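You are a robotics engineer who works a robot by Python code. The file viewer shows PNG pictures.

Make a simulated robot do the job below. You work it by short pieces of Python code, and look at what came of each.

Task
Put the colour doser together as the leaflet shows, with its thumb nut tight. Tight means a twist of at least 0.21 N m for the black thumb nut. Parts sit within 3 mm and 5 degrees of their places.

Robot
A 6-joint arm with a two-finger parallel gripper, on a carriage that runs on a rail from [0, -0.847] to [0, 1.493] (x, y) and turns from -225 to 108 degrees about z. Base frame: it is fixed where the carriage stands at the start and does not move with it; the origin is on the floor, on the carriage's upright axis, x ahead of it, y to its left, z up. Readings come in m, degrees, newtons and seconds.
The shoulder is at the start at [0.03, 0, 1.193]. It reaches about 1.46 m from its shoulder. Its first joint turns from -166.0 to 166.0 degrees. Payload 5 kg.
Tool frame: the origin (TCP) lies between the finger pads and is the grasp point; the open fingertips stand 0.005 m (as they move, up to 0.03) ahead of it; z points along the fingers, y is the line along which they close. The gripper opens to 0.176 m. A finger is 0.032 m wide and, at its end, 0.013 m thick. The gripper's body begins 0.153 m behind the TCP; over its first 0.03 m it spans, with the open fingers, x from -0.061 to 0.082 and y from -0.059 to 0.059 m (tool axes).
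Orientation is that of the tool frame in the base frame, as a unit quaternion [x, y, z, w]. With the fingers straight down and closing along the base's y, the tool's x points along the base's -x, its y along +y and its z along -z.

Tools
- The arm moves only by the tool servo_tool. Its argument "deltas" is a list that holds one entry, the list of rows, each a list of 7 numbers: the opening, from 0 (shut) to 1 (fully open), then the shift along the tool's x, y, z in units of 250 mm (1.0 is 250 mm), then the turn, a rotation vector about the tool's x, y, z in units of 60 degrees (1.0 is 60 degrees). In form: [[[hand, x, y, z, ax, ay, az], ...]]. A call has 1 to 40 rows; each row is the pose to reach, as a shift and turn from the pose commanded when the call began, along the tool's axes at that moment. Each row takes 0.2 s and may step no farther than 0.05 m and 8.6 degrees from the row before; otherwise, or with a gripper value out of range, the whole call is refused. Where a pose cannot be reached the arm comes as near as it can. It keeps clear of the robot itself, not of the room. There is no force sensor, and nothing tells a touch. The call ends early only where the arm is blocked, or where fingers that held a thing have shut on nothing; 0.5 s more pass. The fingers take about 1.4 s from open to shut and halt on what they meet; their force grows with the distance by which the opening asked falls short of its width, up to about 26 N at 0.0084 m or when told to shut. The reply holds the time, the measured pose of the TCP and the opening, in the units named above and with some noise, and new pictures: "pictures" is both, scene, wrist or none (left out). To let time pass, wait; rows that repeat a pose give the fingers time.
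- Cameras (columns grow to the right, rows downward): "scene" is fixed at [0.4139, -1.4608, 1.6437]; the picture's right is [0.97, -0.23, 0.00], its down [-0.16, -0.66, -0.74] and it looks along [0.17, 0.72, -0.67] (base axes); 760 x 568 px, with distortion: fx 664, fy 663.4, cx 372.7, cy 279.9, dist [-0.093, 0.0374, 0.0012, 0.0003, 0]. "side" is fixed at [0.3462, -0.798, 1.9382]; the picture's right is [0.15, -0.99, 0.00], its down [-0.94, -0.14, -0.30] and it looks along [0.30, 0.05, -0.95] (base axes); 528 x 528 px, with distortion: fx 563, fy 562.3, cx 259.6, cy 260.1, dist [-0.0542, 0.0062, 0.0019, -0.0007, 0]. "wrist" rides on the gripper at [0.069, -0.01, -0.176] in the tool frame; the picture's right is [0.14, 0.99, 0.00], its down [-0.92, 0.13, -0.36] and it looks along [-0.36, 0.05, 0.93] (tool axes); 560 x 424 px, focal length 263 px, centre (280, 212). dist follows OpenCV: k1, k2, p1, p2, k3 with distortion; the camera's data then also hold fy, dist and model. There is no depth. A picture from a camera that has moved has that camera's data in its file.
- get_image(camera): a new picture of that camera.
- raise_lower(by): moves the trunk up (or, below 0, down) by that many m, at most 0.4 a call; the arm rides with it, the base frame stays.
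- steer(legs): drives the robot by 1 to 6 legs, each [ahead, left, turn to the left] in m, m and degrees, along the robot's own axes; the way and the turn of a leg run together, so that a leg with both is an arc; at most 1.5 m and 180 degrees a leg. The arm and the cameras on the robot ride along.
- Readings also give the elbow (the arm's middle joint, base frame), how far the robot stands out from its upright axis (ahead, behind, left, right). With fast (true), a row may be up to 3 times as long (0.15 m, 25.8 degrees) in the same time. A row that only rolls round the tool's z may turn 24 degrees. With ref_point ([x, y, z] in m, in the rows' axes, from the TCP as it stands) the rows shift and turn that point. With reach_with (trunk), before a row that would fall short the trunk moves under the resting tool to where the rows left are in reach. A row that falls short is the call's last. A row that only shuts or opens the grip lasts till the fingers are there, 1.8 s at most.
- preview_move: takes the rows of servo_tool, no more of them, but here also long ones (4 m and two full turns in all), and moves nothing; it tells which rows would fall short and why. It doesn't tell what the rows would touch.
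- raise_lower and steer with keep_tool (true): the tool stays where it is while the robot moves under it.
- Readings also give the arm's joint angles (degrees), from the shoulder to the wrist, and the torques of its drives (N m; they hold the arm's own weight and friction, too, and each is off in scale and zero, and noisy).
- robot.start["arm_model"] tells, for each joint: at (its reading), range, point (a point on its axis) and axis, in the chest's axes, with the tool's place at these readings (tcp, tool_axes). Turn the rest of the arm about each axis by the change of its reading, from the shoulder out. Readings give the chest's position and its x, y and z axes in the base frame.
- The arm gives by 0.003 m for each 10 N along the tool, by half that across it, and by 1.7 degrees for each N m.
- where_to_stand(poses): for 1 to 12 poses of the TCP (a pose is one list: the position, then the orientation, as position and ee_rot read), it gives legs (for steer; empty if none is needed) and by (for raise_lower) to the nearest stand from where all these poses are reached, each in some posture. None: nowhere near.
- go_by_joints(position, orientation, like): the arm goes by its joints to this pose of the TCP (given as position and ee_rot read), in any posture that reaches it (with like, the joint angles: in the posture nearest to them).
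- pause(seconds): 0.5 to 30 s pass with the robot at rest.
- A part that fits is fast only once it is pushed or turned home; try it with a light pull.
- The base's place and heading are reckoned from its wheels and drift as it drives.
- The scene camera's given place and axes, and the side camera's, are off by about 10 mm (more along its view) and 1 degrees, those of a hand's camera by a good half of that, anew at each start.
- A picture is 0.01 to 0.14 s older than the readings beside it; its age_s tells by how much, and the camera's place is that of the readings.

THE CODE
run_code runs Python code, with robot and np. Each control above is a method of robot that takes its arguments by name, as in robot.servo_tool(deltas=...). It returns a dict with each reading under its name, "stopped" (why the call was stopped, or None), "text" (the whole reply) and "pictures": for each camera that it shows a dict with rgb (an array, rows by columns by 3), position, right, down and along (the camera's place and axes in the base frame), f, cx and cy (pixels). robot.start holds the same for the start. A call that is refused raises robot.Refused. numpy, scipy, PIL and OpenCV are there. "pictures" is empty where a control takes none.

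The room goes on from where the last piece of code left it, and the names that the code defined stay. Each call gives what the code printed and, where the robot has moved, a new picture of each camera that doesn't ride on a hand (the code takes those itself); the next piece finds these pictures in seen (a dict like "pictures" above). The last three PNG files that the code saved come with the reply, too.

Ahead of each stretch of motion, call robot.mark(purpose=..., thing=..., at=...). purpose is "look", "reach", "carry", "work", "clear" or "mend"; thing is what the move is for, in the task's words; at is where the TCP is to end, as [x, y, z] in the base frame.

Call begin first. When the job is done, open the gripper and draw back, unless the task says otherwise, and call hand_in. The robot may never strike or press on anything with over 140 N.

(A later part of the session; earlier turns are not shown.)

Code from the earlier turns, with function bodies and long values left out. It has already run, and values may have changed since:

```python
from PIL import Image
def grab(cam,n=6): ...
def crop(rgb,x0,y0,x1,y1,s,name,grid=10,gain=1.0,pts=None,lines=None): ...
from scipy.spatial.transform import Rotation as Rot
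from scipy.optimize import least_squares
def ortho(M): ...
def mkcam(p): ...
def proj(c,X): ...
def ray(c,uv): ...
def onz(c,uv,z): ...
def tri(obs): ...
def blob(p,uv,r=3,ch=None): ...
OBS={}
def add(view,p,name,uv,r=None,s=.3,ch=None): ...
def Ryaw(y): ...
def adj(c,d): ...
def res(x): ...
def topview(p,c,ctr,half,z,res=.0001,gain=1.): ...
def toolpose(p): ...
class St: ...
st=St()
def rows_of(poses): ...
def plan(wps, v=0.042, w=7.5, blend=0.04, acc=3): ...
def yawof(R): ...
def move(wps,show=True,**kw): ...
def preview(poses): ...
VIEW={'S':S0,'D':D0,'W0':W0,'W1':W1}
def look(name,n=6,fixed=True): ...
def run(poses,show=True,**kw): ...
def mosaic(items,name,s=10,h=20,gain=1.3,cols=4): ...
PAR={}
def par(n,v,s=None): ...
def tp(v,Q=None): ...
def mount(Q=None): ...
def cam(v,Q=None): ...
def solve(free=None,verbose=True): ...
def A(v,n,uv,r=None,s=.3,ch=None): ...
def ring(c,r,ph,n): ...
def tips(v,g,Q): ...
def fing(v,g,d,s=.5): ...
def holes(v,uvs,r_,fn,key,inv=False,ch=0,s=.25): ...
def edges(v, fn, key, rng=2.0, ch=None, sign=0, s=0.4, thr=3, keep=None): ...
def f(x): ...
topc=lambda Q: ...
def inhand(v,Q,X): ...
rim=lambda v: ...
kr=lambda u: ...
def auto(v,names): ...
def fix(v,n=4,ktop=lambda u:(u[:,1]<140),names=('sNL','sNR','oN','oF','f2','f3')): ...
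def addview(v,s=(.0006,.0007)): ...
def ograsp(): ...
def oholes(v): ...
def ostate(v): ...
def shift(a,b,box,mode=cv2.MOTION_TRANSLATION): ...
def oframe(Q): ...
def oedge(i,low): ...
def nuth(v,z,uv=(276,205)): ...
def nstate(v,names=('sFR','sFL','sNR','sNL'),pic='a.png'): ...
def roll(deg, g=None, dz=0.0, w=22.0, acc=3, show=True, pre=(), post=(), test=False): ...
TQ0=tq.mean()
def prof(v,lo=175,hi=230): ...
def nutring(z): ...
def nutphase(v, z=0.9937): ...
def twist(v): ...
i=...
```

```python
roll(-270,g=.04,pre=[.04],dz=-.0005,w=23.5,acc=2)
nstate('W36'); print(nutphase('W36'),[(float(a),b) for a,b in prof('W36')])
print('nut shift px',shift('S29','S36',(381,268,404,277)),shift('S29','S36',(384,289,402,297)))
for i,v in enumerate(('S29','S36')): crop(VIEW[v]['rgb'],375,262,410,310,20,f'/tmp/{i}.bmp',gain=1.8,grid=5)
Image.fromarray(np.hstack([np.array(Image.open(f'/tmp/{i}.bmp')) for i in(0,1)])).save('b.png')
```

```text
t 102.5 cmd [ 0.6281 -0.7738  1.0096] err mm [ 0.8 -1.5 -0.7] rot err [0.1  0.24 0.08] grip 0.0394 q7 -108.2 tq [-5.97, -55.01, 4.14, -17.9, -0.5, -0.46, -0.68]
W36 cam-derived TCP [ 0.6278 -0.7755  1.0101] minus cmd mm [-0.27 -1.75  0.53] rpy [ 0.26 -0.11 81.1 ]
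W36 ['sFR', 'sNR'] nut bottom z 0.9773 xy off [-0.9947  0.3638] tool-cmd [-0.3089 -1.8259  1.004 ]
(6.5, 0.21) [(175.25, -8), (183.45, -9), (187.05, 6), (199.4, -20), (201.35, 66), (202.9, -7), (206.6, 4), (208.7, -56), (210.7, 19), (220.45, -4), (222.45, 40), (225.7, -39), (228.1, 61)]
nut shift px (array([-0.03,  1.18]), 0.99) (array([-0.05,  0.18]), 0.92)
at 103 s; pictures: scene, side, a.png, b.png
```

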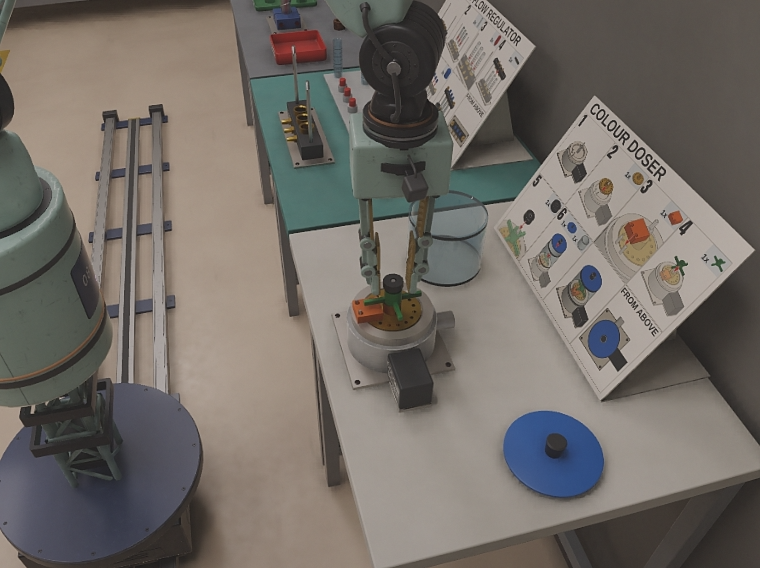

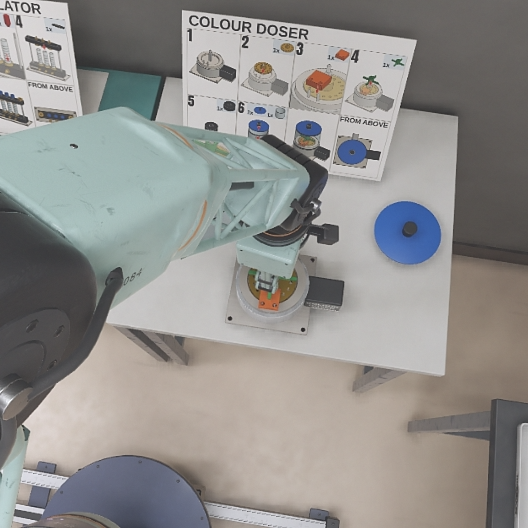

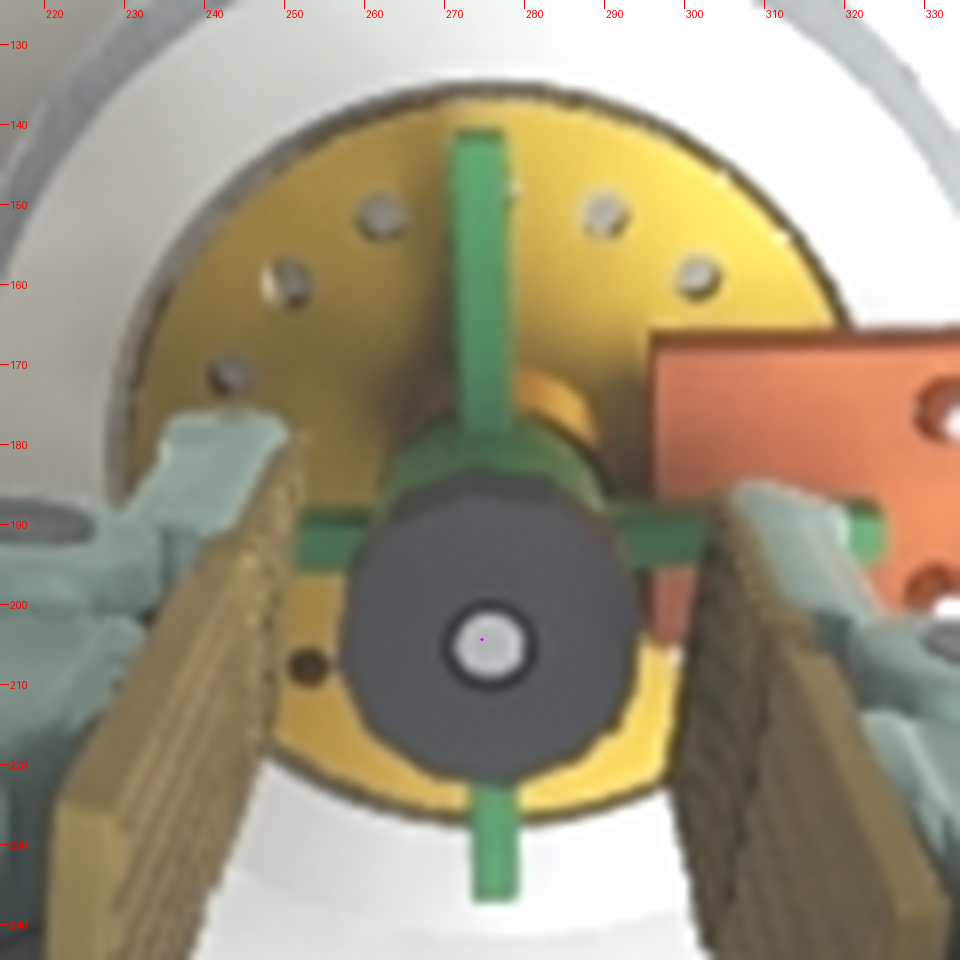

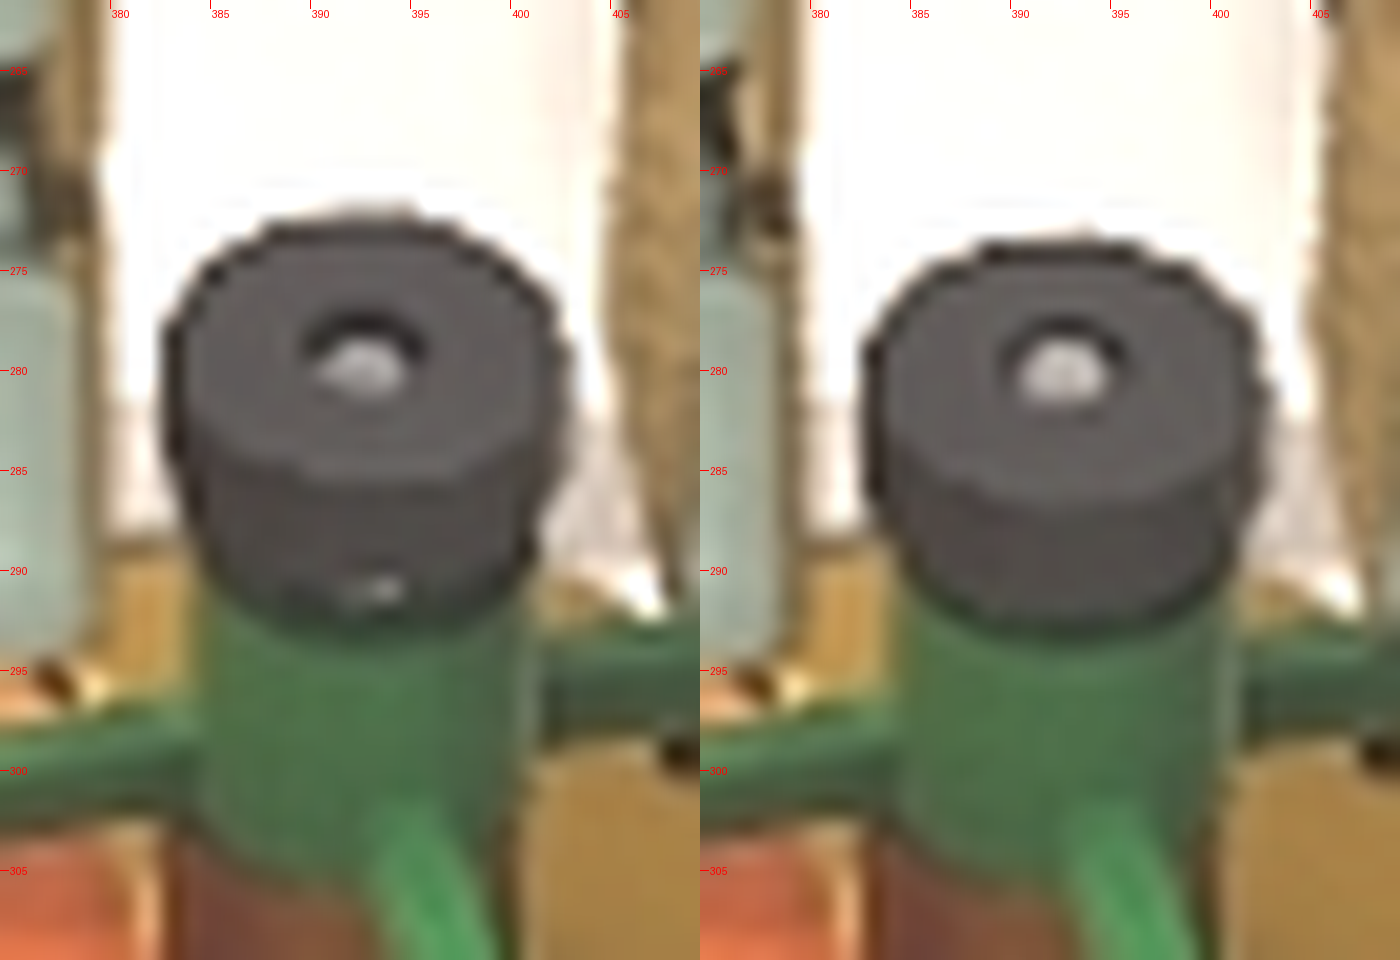

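```python
for i,(a,pre) in enumerate(((100,[0.]),(100,[]),(70,[]))):
    roll(a,g=0.,pre=pre,dz=.0003,w=16,acc=3)
    lag,T_=twist(f'W{37+i}')
    if T_>.3 or lag>.3 or st.last['stopped']: break
crop(VIEW[f'W{37+i}']['rgb'],215,125,335,245,8,'a.png',gain=1.4)
```

```text
t 105.3 cmd [ 0.6281 -0.7738  1.0093] err mm [ 0.2 -3.5 -0.7] rot err [ 0.08 -0.24 -0.11] grip 0.0286 q7 -8.2 tq [-5.34, -53.66, 3.98, -17.46, 0.19, 1.11, -1.14]
W37 cam-derived TCP [ 0.6291 -0.7769  1.01  ] minus cmd mm [ 1.   -3.07  0.71] rpy [  0.17  -0.27 -19.16]
   W37 z 1.0096 lag deg -0.19 torque 0.07 nut phase (25.0, 0.17) cmd yaw -19.0 [(201.55, 23), (209.15, -28)]
t 107.6 cmd [ 0.6281 -0.7738  1.009 ] err mm [-0.3 -3.6 -0.9] rot err [-0.04 -0.16  0.18] grip 0.0286 q7 91.8 tq [-5.21, -55.42, 2.86, -19.95, 0.37, 0.28, -0.89]
W38 cam-derived TCP [ 0.6305 -0.777   1.0092] minus cmd mm [ 2.4  -3.2   0.29] rpy [   0.08   -0.02 -118.81]
   W38 z 1.009 lag deg 0.24 torque 0.32 nut phase (14.2, 0.23) cmd yaw -119.0 [(201.7, 81), (207.95, 11), (209.7, -107), (211.65, 25)]
at 108 s; pictures: scene, side, a.png
```

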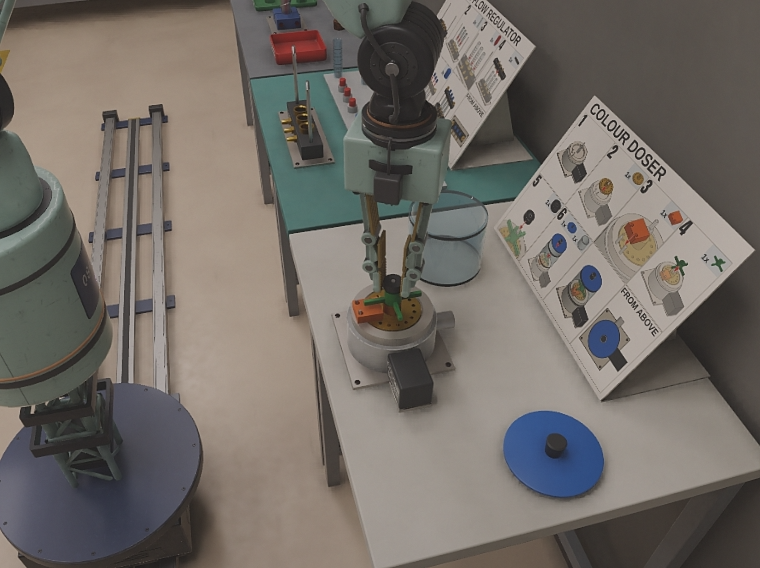

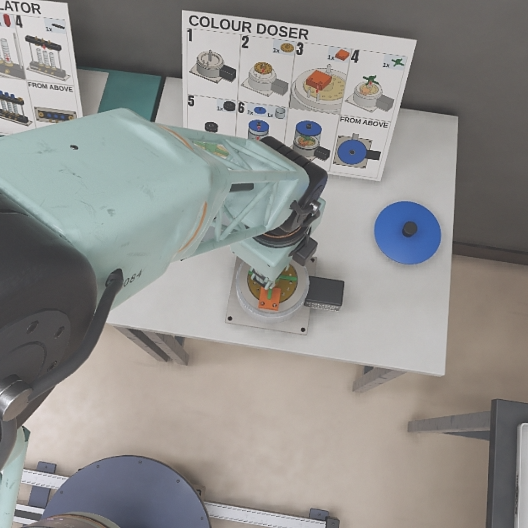

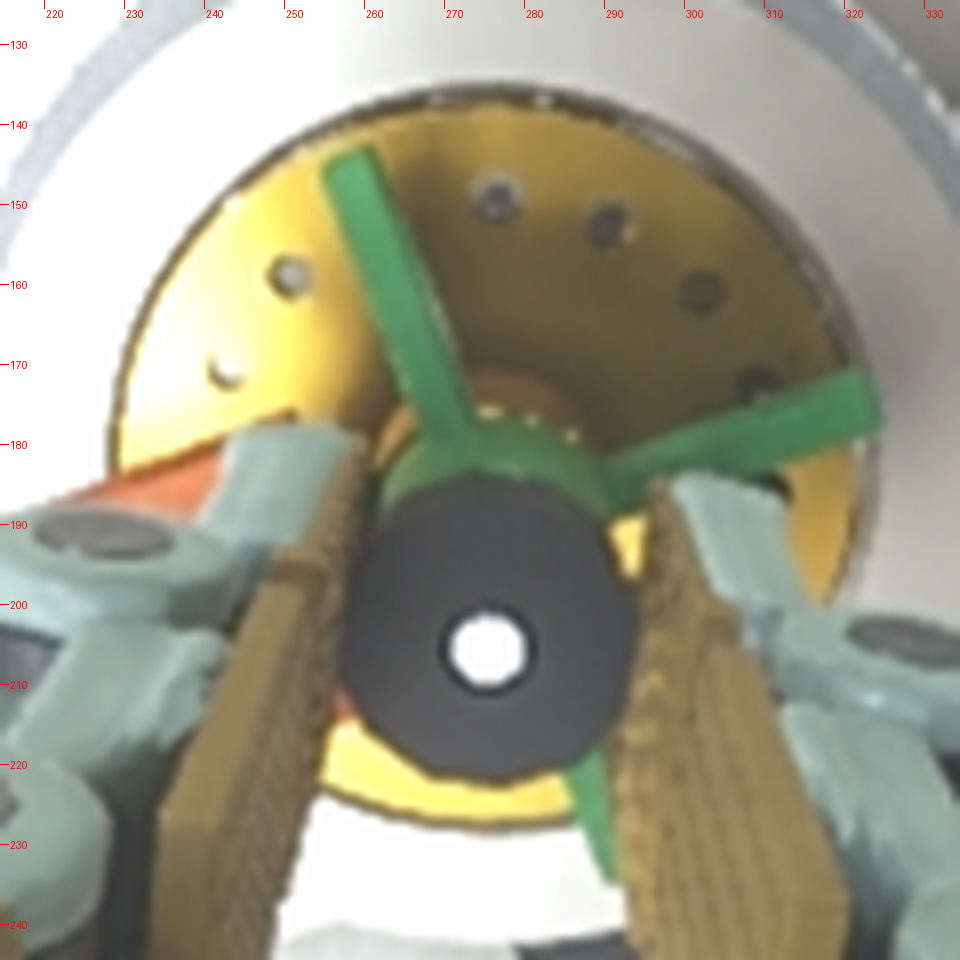

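```python
roll(20,w=6,acc=2); twist('W39')
crop(VIEW['W39']['rgb'],215,125,335,245,8,'a.png',gain=1.4)
```

```text
t 108.8 cmd [ 0.6281 -0.7738  1.009 ] err mm [ 0.  -1.8 -0.9] rot err [ 0.04 -0.11  0.84] grip 0.0296 q7 111.1 tq [-4.11, -57.35, 3.37, -18.3, 0.33, -0.27, -1.24]
W39 cam-derived TCP [ 0.6299 -0.7761  1.0078] minus cmd mm [ 1.86 -2.34 -1.12] rpy [   0.04    0.15 -138.16]
   W39 z 1.0077 lag deg 0.93 torque -0.03 nut phase (7.1, 0.14) cmd yaw -139.0 [(201.3, -22), (203.25, 111), (204.9, -11), (211.2, -97), (212.95, 15)]
at 109 s; pictures: scene, side, a.png
```

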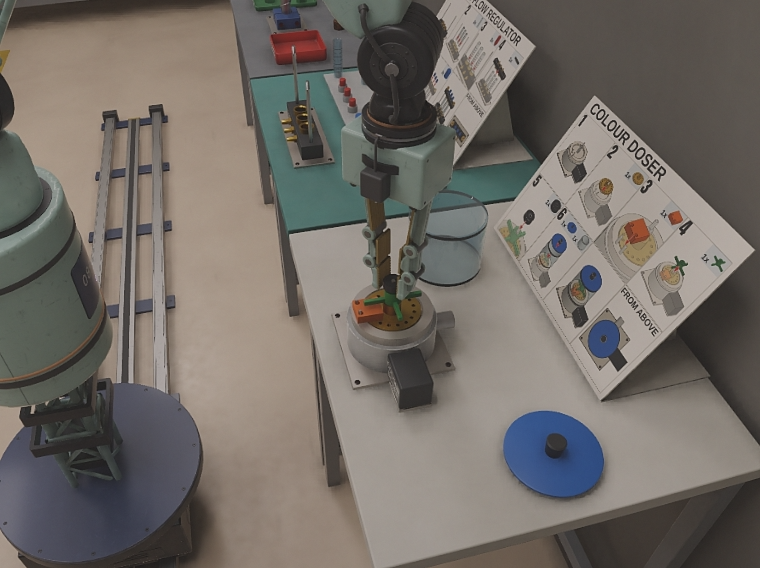

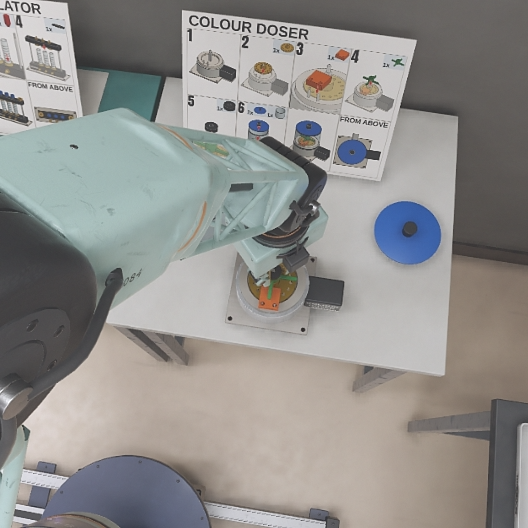

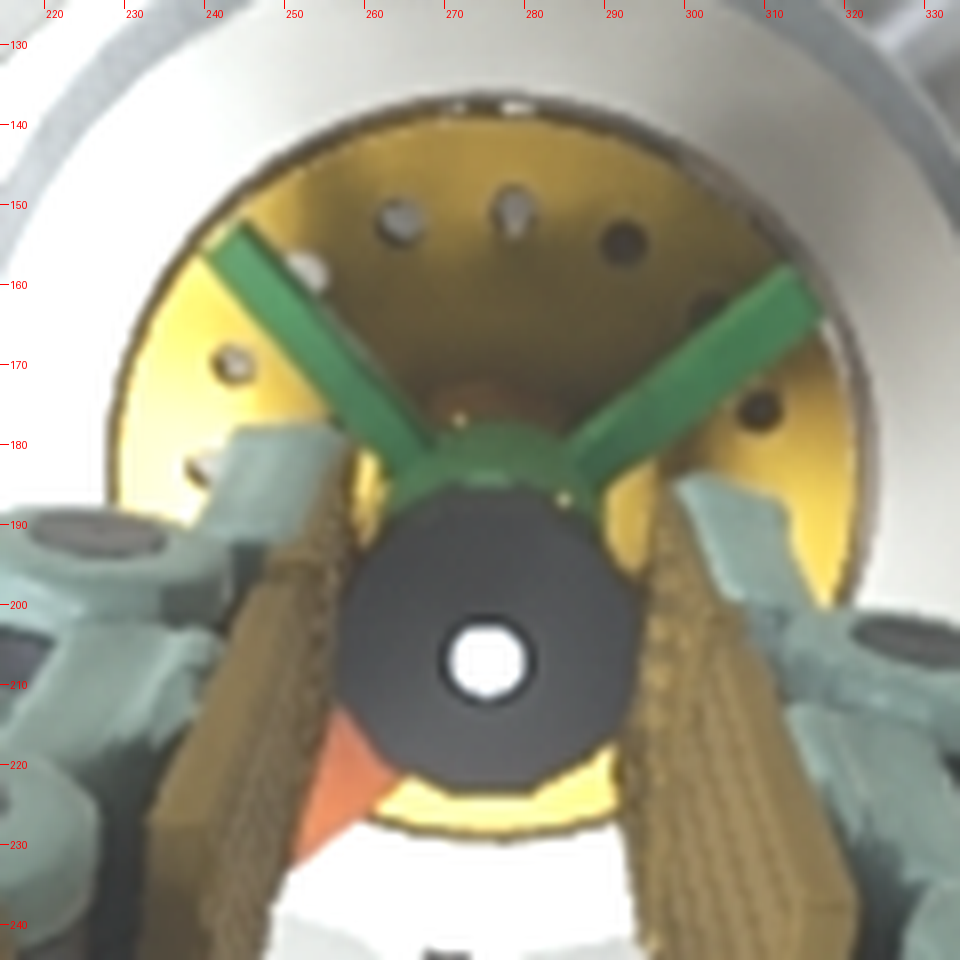

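```python
for i in range(3):
    roll(7,w=3,acc=1); twist(f'W{40+i}')
Image.fromarray(np.hstack([topview(VIEW[v],cam(v),PAR['ax'],.019,.9915,.00012,1.5) for v in('W38','W39','W40','W41','W42')])).save('b.png')
```

```text
t 109.8 cmd [ 0.6281 -0.7738  1.009 ] err mm [ 0.  -1.9 -1.1] rot err [-0.11 -0.03  0.55] grip 0.03 q7 118.7 tq [-4.29, -58.98, 3.15, -17.72, -0.08, 0.22, -1.07]
W40 cam-derived TCP [ 0.6298 -0.7758  1.0082] minus cmd mm [ 1.71 -2.   -0.77] rpy [   0.06   -0.06 -145.44]
   W40 z 1.0075 lag deg 0.56 torque 0.14 nut phase (7.7, 0.11) cmd yaw -146.0 [(201.3, -24), (203.25, 113), (204.85, -12), (211.3, -96), (213.2, 12)]
t 110.6 cmd [ 0.6281 -0.7738  1.009 ] err mm [-0.5 -2.1 -1.1] rot err [-0.17 -0.28  0.18] grip 0.0296 q7 126.0 tq [-4.95, -56.49, 3.35, -16.7, -0.07, 0.54, -1.13]
W41 cam-derived TCP [ 0.6295 -0.7762  1.0076] minus cmd mm [ 1.44 -2.42 -1.37] rpy [   0.31   -0.01 -152.67]
   W41 z 1.0075 lag deg 0.26 torque 0.08 nut phase (5.8, 0.16) cmd yaw -153.0 [(200.4, -17), (202.45, 94), (210.6, -108), (212.6, 24)]
t 111.5 cmd [ 0.6281 -0.7738  1.009 ] err mm [-0.1 -3.1 -2.4] rot err [-0.27  0.19  0.04] grip 0.0286 q7 133.4 tq [-5.55, -57.61, 3.35, -20.33, 0.39, -1.1, -1.41]
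W42 cam-derived TCP [ 0.629  -0.7769  1.0073] minus cmd mm [ 0.96 -3.08 -1.69] rpy [   0.23   -0.17 -160.09]
   W42 z 1.0075 lag deg -0.04 torque -0.2 nut phase (5.1, 0.14) cmd yaw -160.0 [(200.35, -28), (202.25, 115), (210.5, -106), (212.5, 15)]
at 112 s; pictures: scene, side, b.png
```

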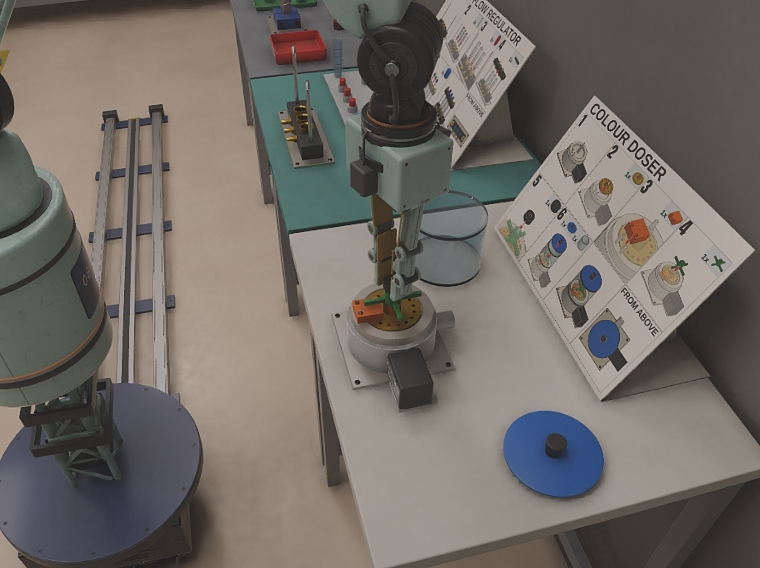

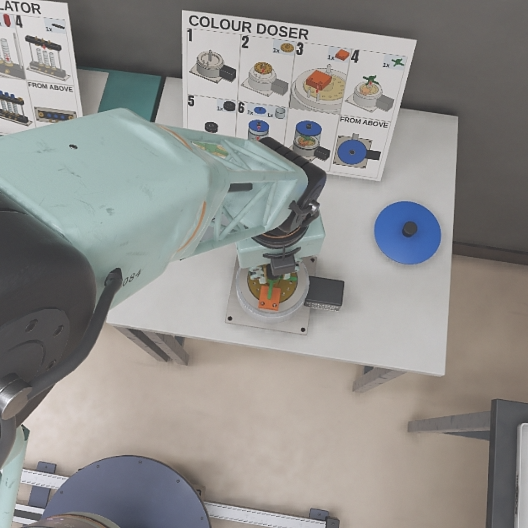

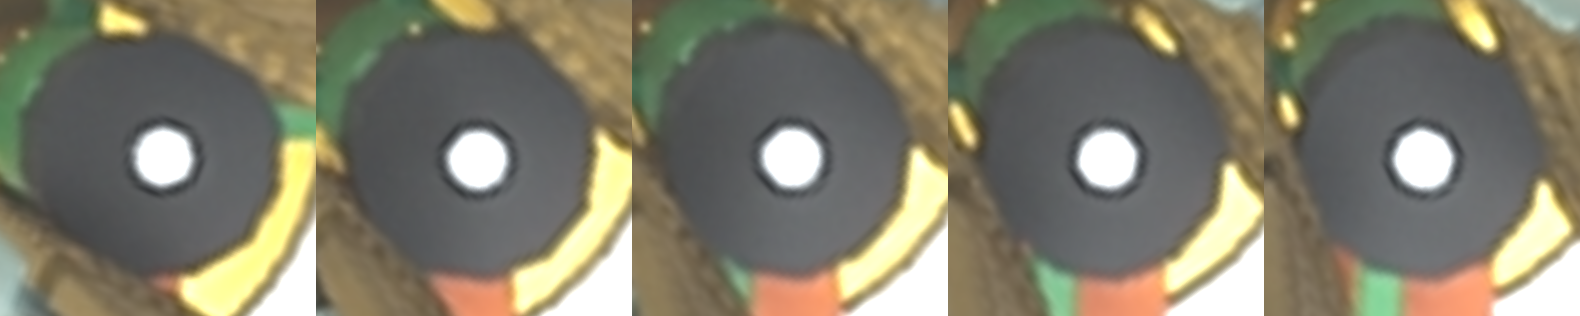

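```python
roll(5,w=2,acc=1); twist('W43')
Ts=[st.last['joint torques'][6]]; qs=[st.last['joint angles'][6]]
for i in range(5):
    r=robot.pause(seconds=.5); Ts.append(r['joint torques'][6]); qs.append(r['joint angles'][6])
print(np.array(Ts)-TQ0,np.mean(Ts)-TQ0,qs); st.last=r; twist('W44')
```

```text
t 112.4 cmd [ 0.6281 -0.7738  1.009 ] err mm [ 0.2 -3.  -2.4] rot err [-0.24  0.08  0.17] grip 0.0281 q7 138.3 tq [-7.4, -55.08, 5.71, -16.03, 0.85, -0.31, -1.55]
W43 cam-derived TCP [ 0.6292 -0.7782  1.0074] minus cmd mm [ 1.08 -4.41 -1.57] rpy [   0.19   -0.12 -164.99]
   W43 z 1.0077 lag deg 0.05 torque -0.34 nut phase (4.7, 0.15) cmd yaw -165.0 [(200.35, -14), (202.45, 94), (210.7, -110), (212.65, 27)]
[-0.3432 -0.2832 -0.0532  0.1968  0.0168  0.0068] -0.07654761904761909 [138.3, 138.4, 138.4, 138.3, 138.3, 138.3]
W44 cam-derived TCP [ 0.6292 -0.7783  1.0074] minus cmd mm [ 1.13 -4.47 -1.59] rpy [   0.13   -0.11 -165.04]
   W44 z 1.0077 lag deg -0.02 torque 0.01 nut phase (5.7, 0.14) cmd yaw -165.0 [(200.35, -15), (202.45, 95), (210.65, -111), (212.6, 25)]
at 115 s; pictures: scene, side
```

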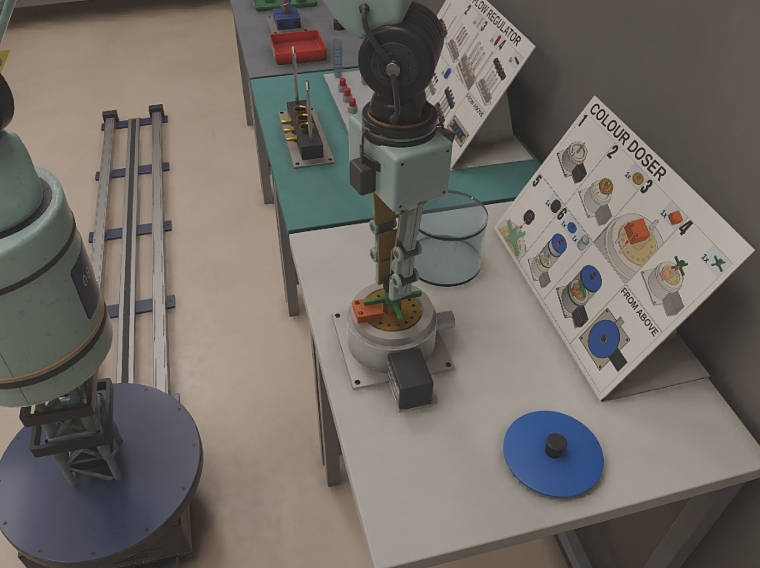

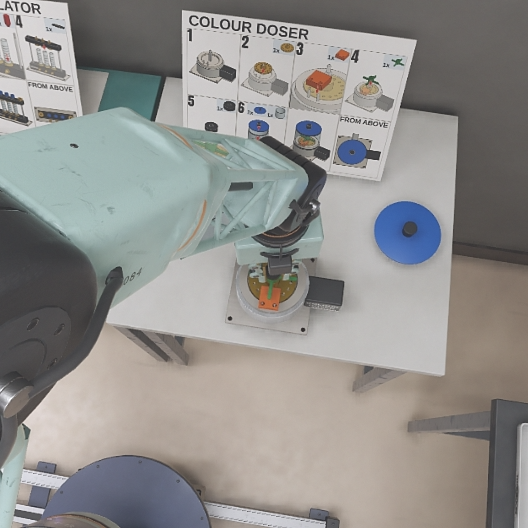

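```python
roll(9,w=3,acc=1); twist('W45')
Ts=[st.last['joint torques'][6]]; qs=[st.last['joint angles'][6]]
for i in range(4):
    r=robot.pause(seconds=.5); Ts.append(r['joint torques'][6]); qs.append(r['joint angles'][6])
print(np.array(Ts)-TQ0,np.mean(Ts)-TQ0,qs,r['grip_width']); st.last=r; twist('W46')
```

```text
t 115.9 cmd [ 0.6281 -0.7738  1.009 ] err mm [ 0.1 -3.  -2.4] rot err [-0.23 -0.01  1.  ] grip 0.0281 q7 146.2 tq [-5.54, -57.66, 3.59, -19.74, 0.13, -0.03, -0.94]
W45 cam-derived TCP [ 0.6288 -0.7773  1.0079] minus cmd mm [ 0.73 -3.53 -1.05] rpy [   0.23    0.04 -172.93]
   W45 z 1.0079 lag deg 1.15 torque 0.27 nut phase (2.9, 0.19) cmd yaw -174.0 [(200.4, -18), (202.5, 84), (210.55, -97), (212.55, 21)]
[0.2668 0.2568 0.3968 0.3768 0.2268] 0.30478571428571444 [146.2, 146.5, 146.6, 146.8, 146.8] 0.0281
W46 cam-derived TCP [ 0.6291 -0.7771  1.0081] minus cmd mm [ 1.06 -3.29 -0.82] rpy [   0.24    0.01 -173.51]
   W46 z 1.0081 lag deg 0.49 torque 0.23 nut phase (1.6, 0.21) cmd yaw -174.0 [(200.4, -19), (202.55, 88), (210.55, -103), (212.55, 23)]
at 118 s; pictures: scene, side
```

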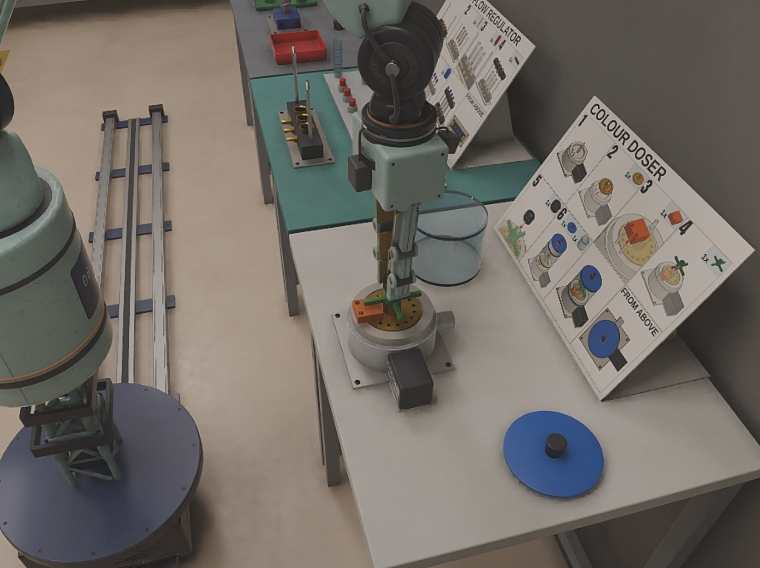

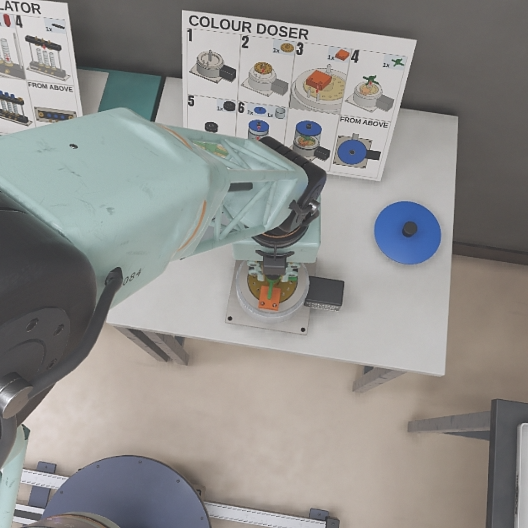

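```python
roll(5,w=2,acc=1); twist('W47')
Ts=[st.last['joint torques'][6]]; qs=[st.last['joint angles'][6]]
for i in range(2):
    r=robot.pause(seconds=.5); Ts.append(r['joint torques'][6]); qs.append(r['joint angles'][6])
print(np.array(Ts)-TQ0,np.mean(Ts)-TQ0,qs,r['grip_width']); st.last=r; twist('W48')
# the glass, from the earlier pictures
pk={'top':{'W2':[(240.2,360),(338.3,360),(289,322.3),(289,396.7)],'D':[(198,156.3),(196,223),(161.3,190),(233,187)],'W6':[(255,315),(311,357.3)],'S':[(451,240)]},
    'bot':{'W2':[(288,275.7),(249,308),(326.5,308)],'D':[(202,241.3)],'S':[(446.5,286)],'W15':[(494.6,122),(559,26)],'W20':[(125,219.6)]}}
def f(x): return np.concatenate([np.linalg.norm(onz(cam(v),np.array(u),z)[:,:2]-x[:2],axis=1)-x[2] for k,z in(('top',x[3]),('bot',x[4])) for v,u in pk[k].items()])
s=least_squares(f,[.78,-.62,.067,.97,.86]); print(s.x,np.round(s.fun*1e3,1)); par('gl',s.x)
gt=lambda Q,dr=0:ring([*Q['gl'][:2],Q['gl'][3]],Q['gl'][2]-dr,0,72); gbt=lambda Q,dr=0:ring([*Q['gl'][:2],Q['gl'][4]],Q['gl'][2]-dr,0,72)
crop(VIEW['W2']['rgb'],225,265,355,405,8,'a.png',pts=proj(cam('W2'),np.r_[gt(PAR),gbt(PAR)]))
crop(VIEW['W6']['rgb'],245,255,355,365,9,'b.png',pts=proj(cam('W6'),np.r_[gt(PAR),gt(PAR,.004)]))
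crop(VIEW['S']['rgb'],395,180,500,295,9,'c.png',pts=proj(cam('S'),np.r_[gt(PAR),gbt(PAR)]),gain=1.3)
```

```text
t 118.9 cmd [ 0.6281 -0.7738  1.009 ] err mm [ 0.2 -3.1 -2.4] rot err [-0.12  0.11  1.29] grip 0.0281 q7 150.9 tq [-4.95, -60.0, 4.35, -20.14, 0.56, -0.52, -0.54]
W47 cam-derived TCP [ 0.6296 -0.7766  1.0088] minus cmd mm [ 1.48 -2.81 -0.17] rpy [   0.15   -0.04 -177.71]
   W47 z 1.0083 lag deg 1.3 torque 0.67 nut phase (28.4, 0.2) cmd yaw -179.0 [(200.4, -13), (202.55, 89), (210.7, -104), (212.65, 28)]
[0.6668 0.2668 0.1768] 0.3701190476190478 [150.9, 151.4, 151.6] 0.0281
W48 cam-derived TCP [ 0.6283 -0.777   1.006 ] minus cmd mm [ 0.17 -3.18 -2.91] rpy [   0.03   -0.19 -178.28]
   W48 z 1.0069 lag deg 0.72 torque 0.18 nut phase (28.1, 0.2) cmd yaw -179.0 [(200.45, -12), (202.65, 85), (210.65, -103), (212.6, 26)]
[ 0.7721 -0.611   0.0684  0.9667  0.8626] [-0.8 -0.8  0.7  2.5 -0.2  0.9 -1.5 -0.5 -1.6  0.7  2.2 -0.1 -1.3  0.1 -0.3 -0.4  0.9  0.3 -0.8]
at 120 s; pictures: scene, side, a.png, b.png, c.png
```

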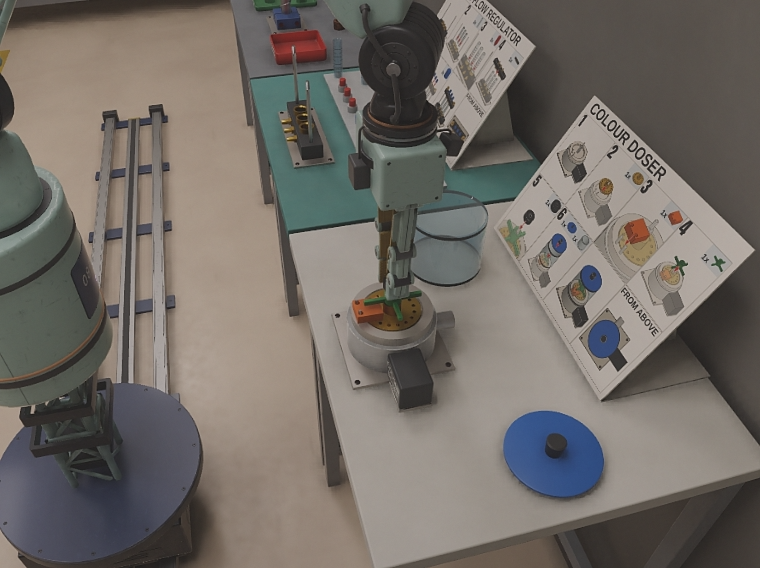

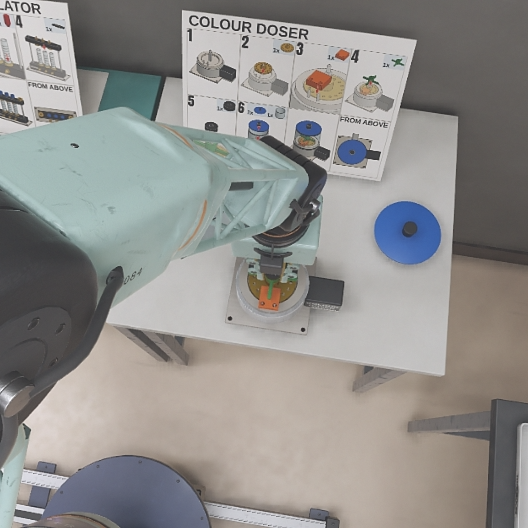

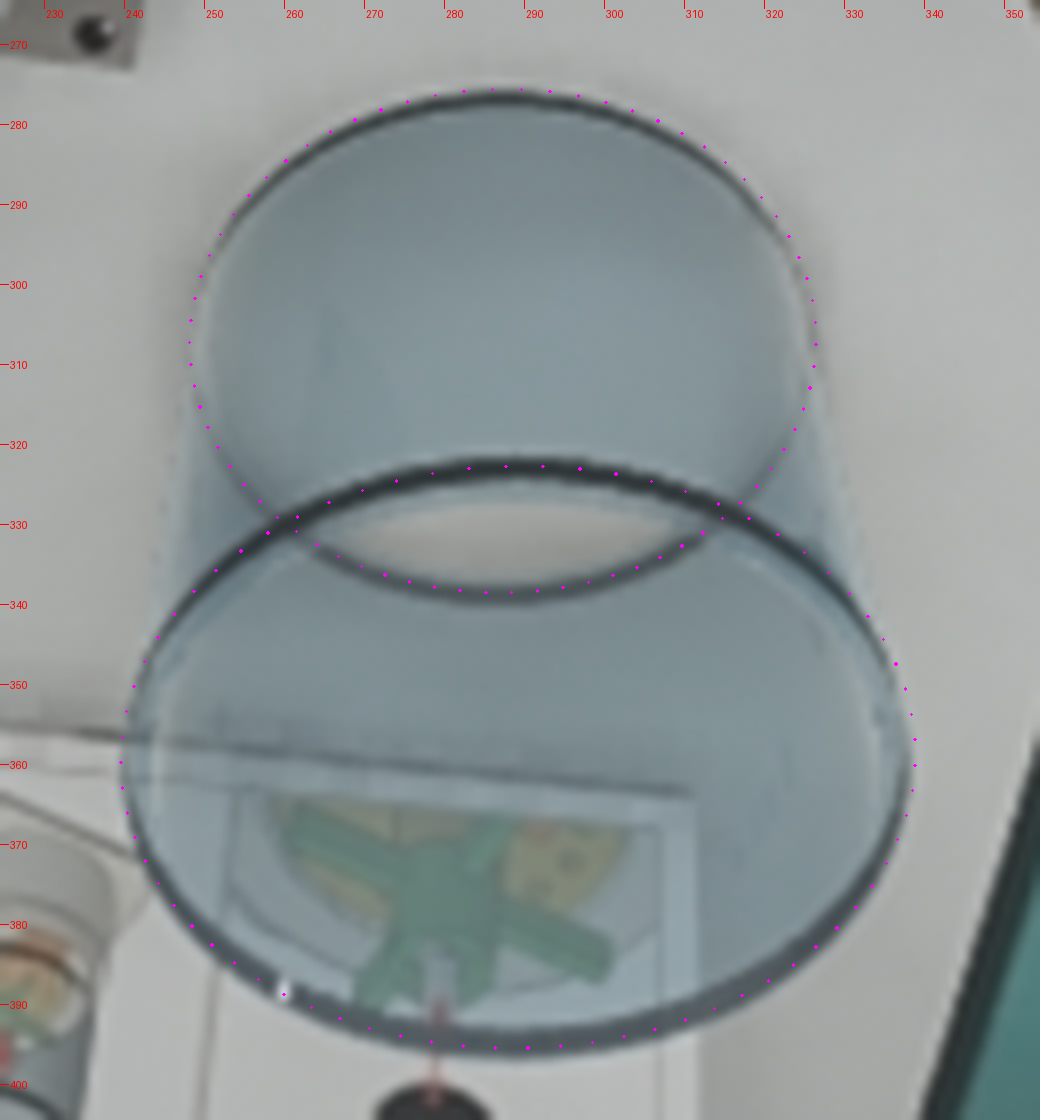

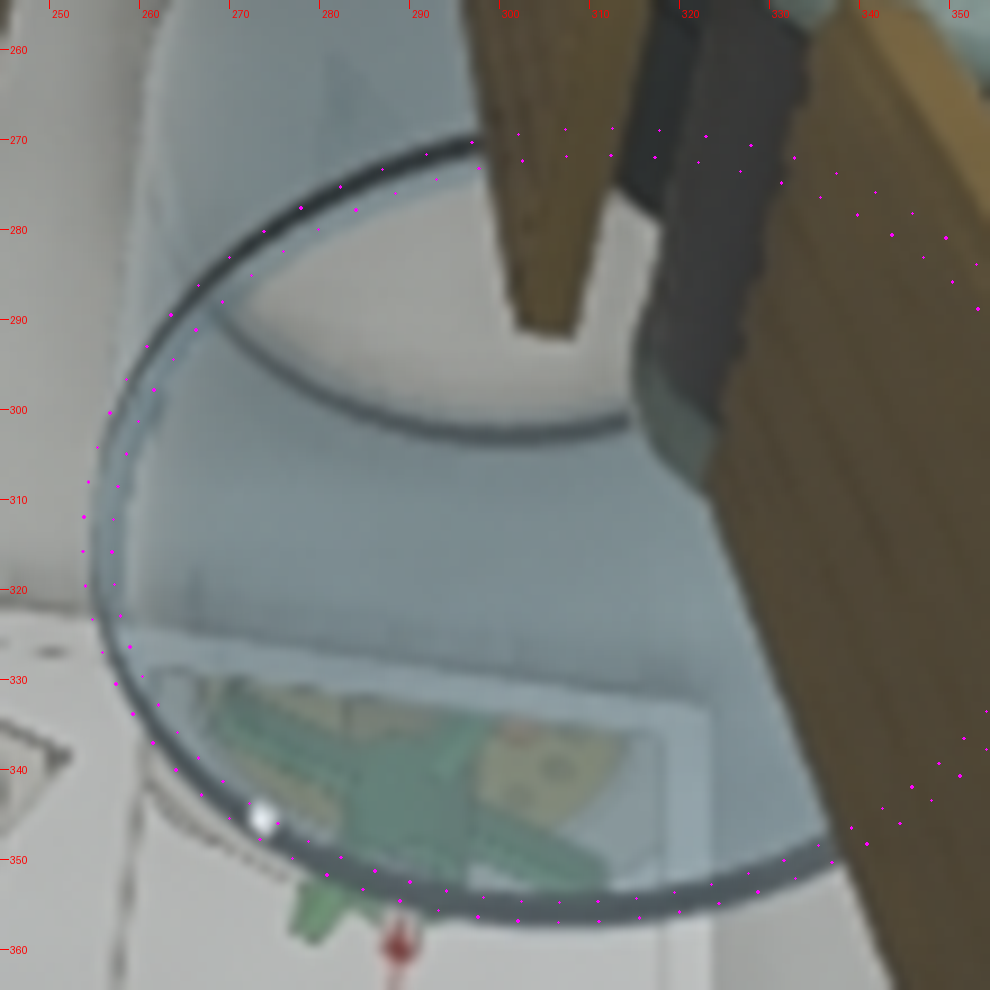

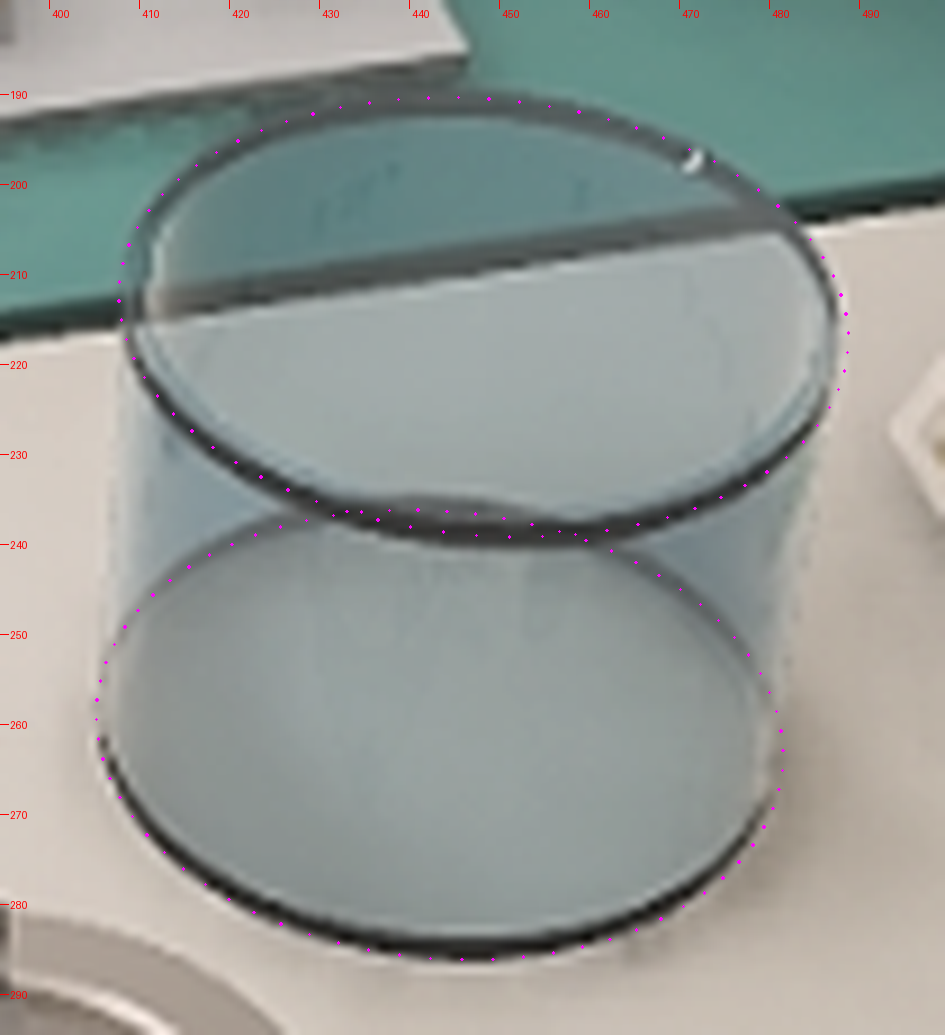

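```python
robot.mark(purpose='clear',thing='black thumb nut',at=[.629,-.775,1.06])
run([(st.P,st.R,.046)])
gl=PAR['gl']; G=np.array([gl[0],gl[1],.956]); OFF=np.array([.0003,-.0015,.0003])
robot.mark(purpose='reach',thing='clear hopper cylinder',at=G.tolist())
move([(st.P+[0,0,.07],None,.06),([G[0]-.004,G[1]-.004,1.07],Ryaw(180),.165),(G+[0,0,.045]-OFF,None,.165)])
look('W49',6); addview('W49')
crop(VIEW['W49']['rgb'],0,0,560,424,3,'a.png',grid=20,pts=np.r_[proj(cam('W49'),np.r_[gt(PAR),gbt(PAR)]),[proj(cam('W49'),PAR[k]) for k in('sFL','sNL','sFR','tip')]])
crop(VIEW['S49']['rgb'],335,250,455,370,8,'b.png',gain=1.4)
```

```text
t 120.7 cmd [ 0.6281 -0.7738  1.009 ] err mm [-1.8 -2.6  0.1] rot err [-0.23  0.11 -0.08] grip 0.0459 q [26.7, 32.3, 0.0, 115.9, -0.2, 31.9, 152.3] tq [-5.35, -55.33, 4.27, -18.13, 0.1, -0.95, -1.22] chest [0.0001, -0.4709, 1.1915]
t 123.2 cmd [ 0.7718 -0.6095  1.0007] err mm [ 0.2 -2.1 -0.6] rot err [-0.23  0.23  0.23] grip 0.1649 q [10.4, 37.8, 0.0, 104.6, -0.3, 37.7, 169.5] tq [-5.49, -59.98, 3.46, -21.09, -0.32, -0.53, -1.42] chest [0.0001, -0.4709, 1.1915]
W49 cam-derived TCP [ 0.7727 -0.6123  1.0001] minus cmd mm [ 0.85 -2.86 -0.59] rpy [   0.2    -0.14 -179.84]
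at 123 s; pictures: scene, side, a.png, b.png
```

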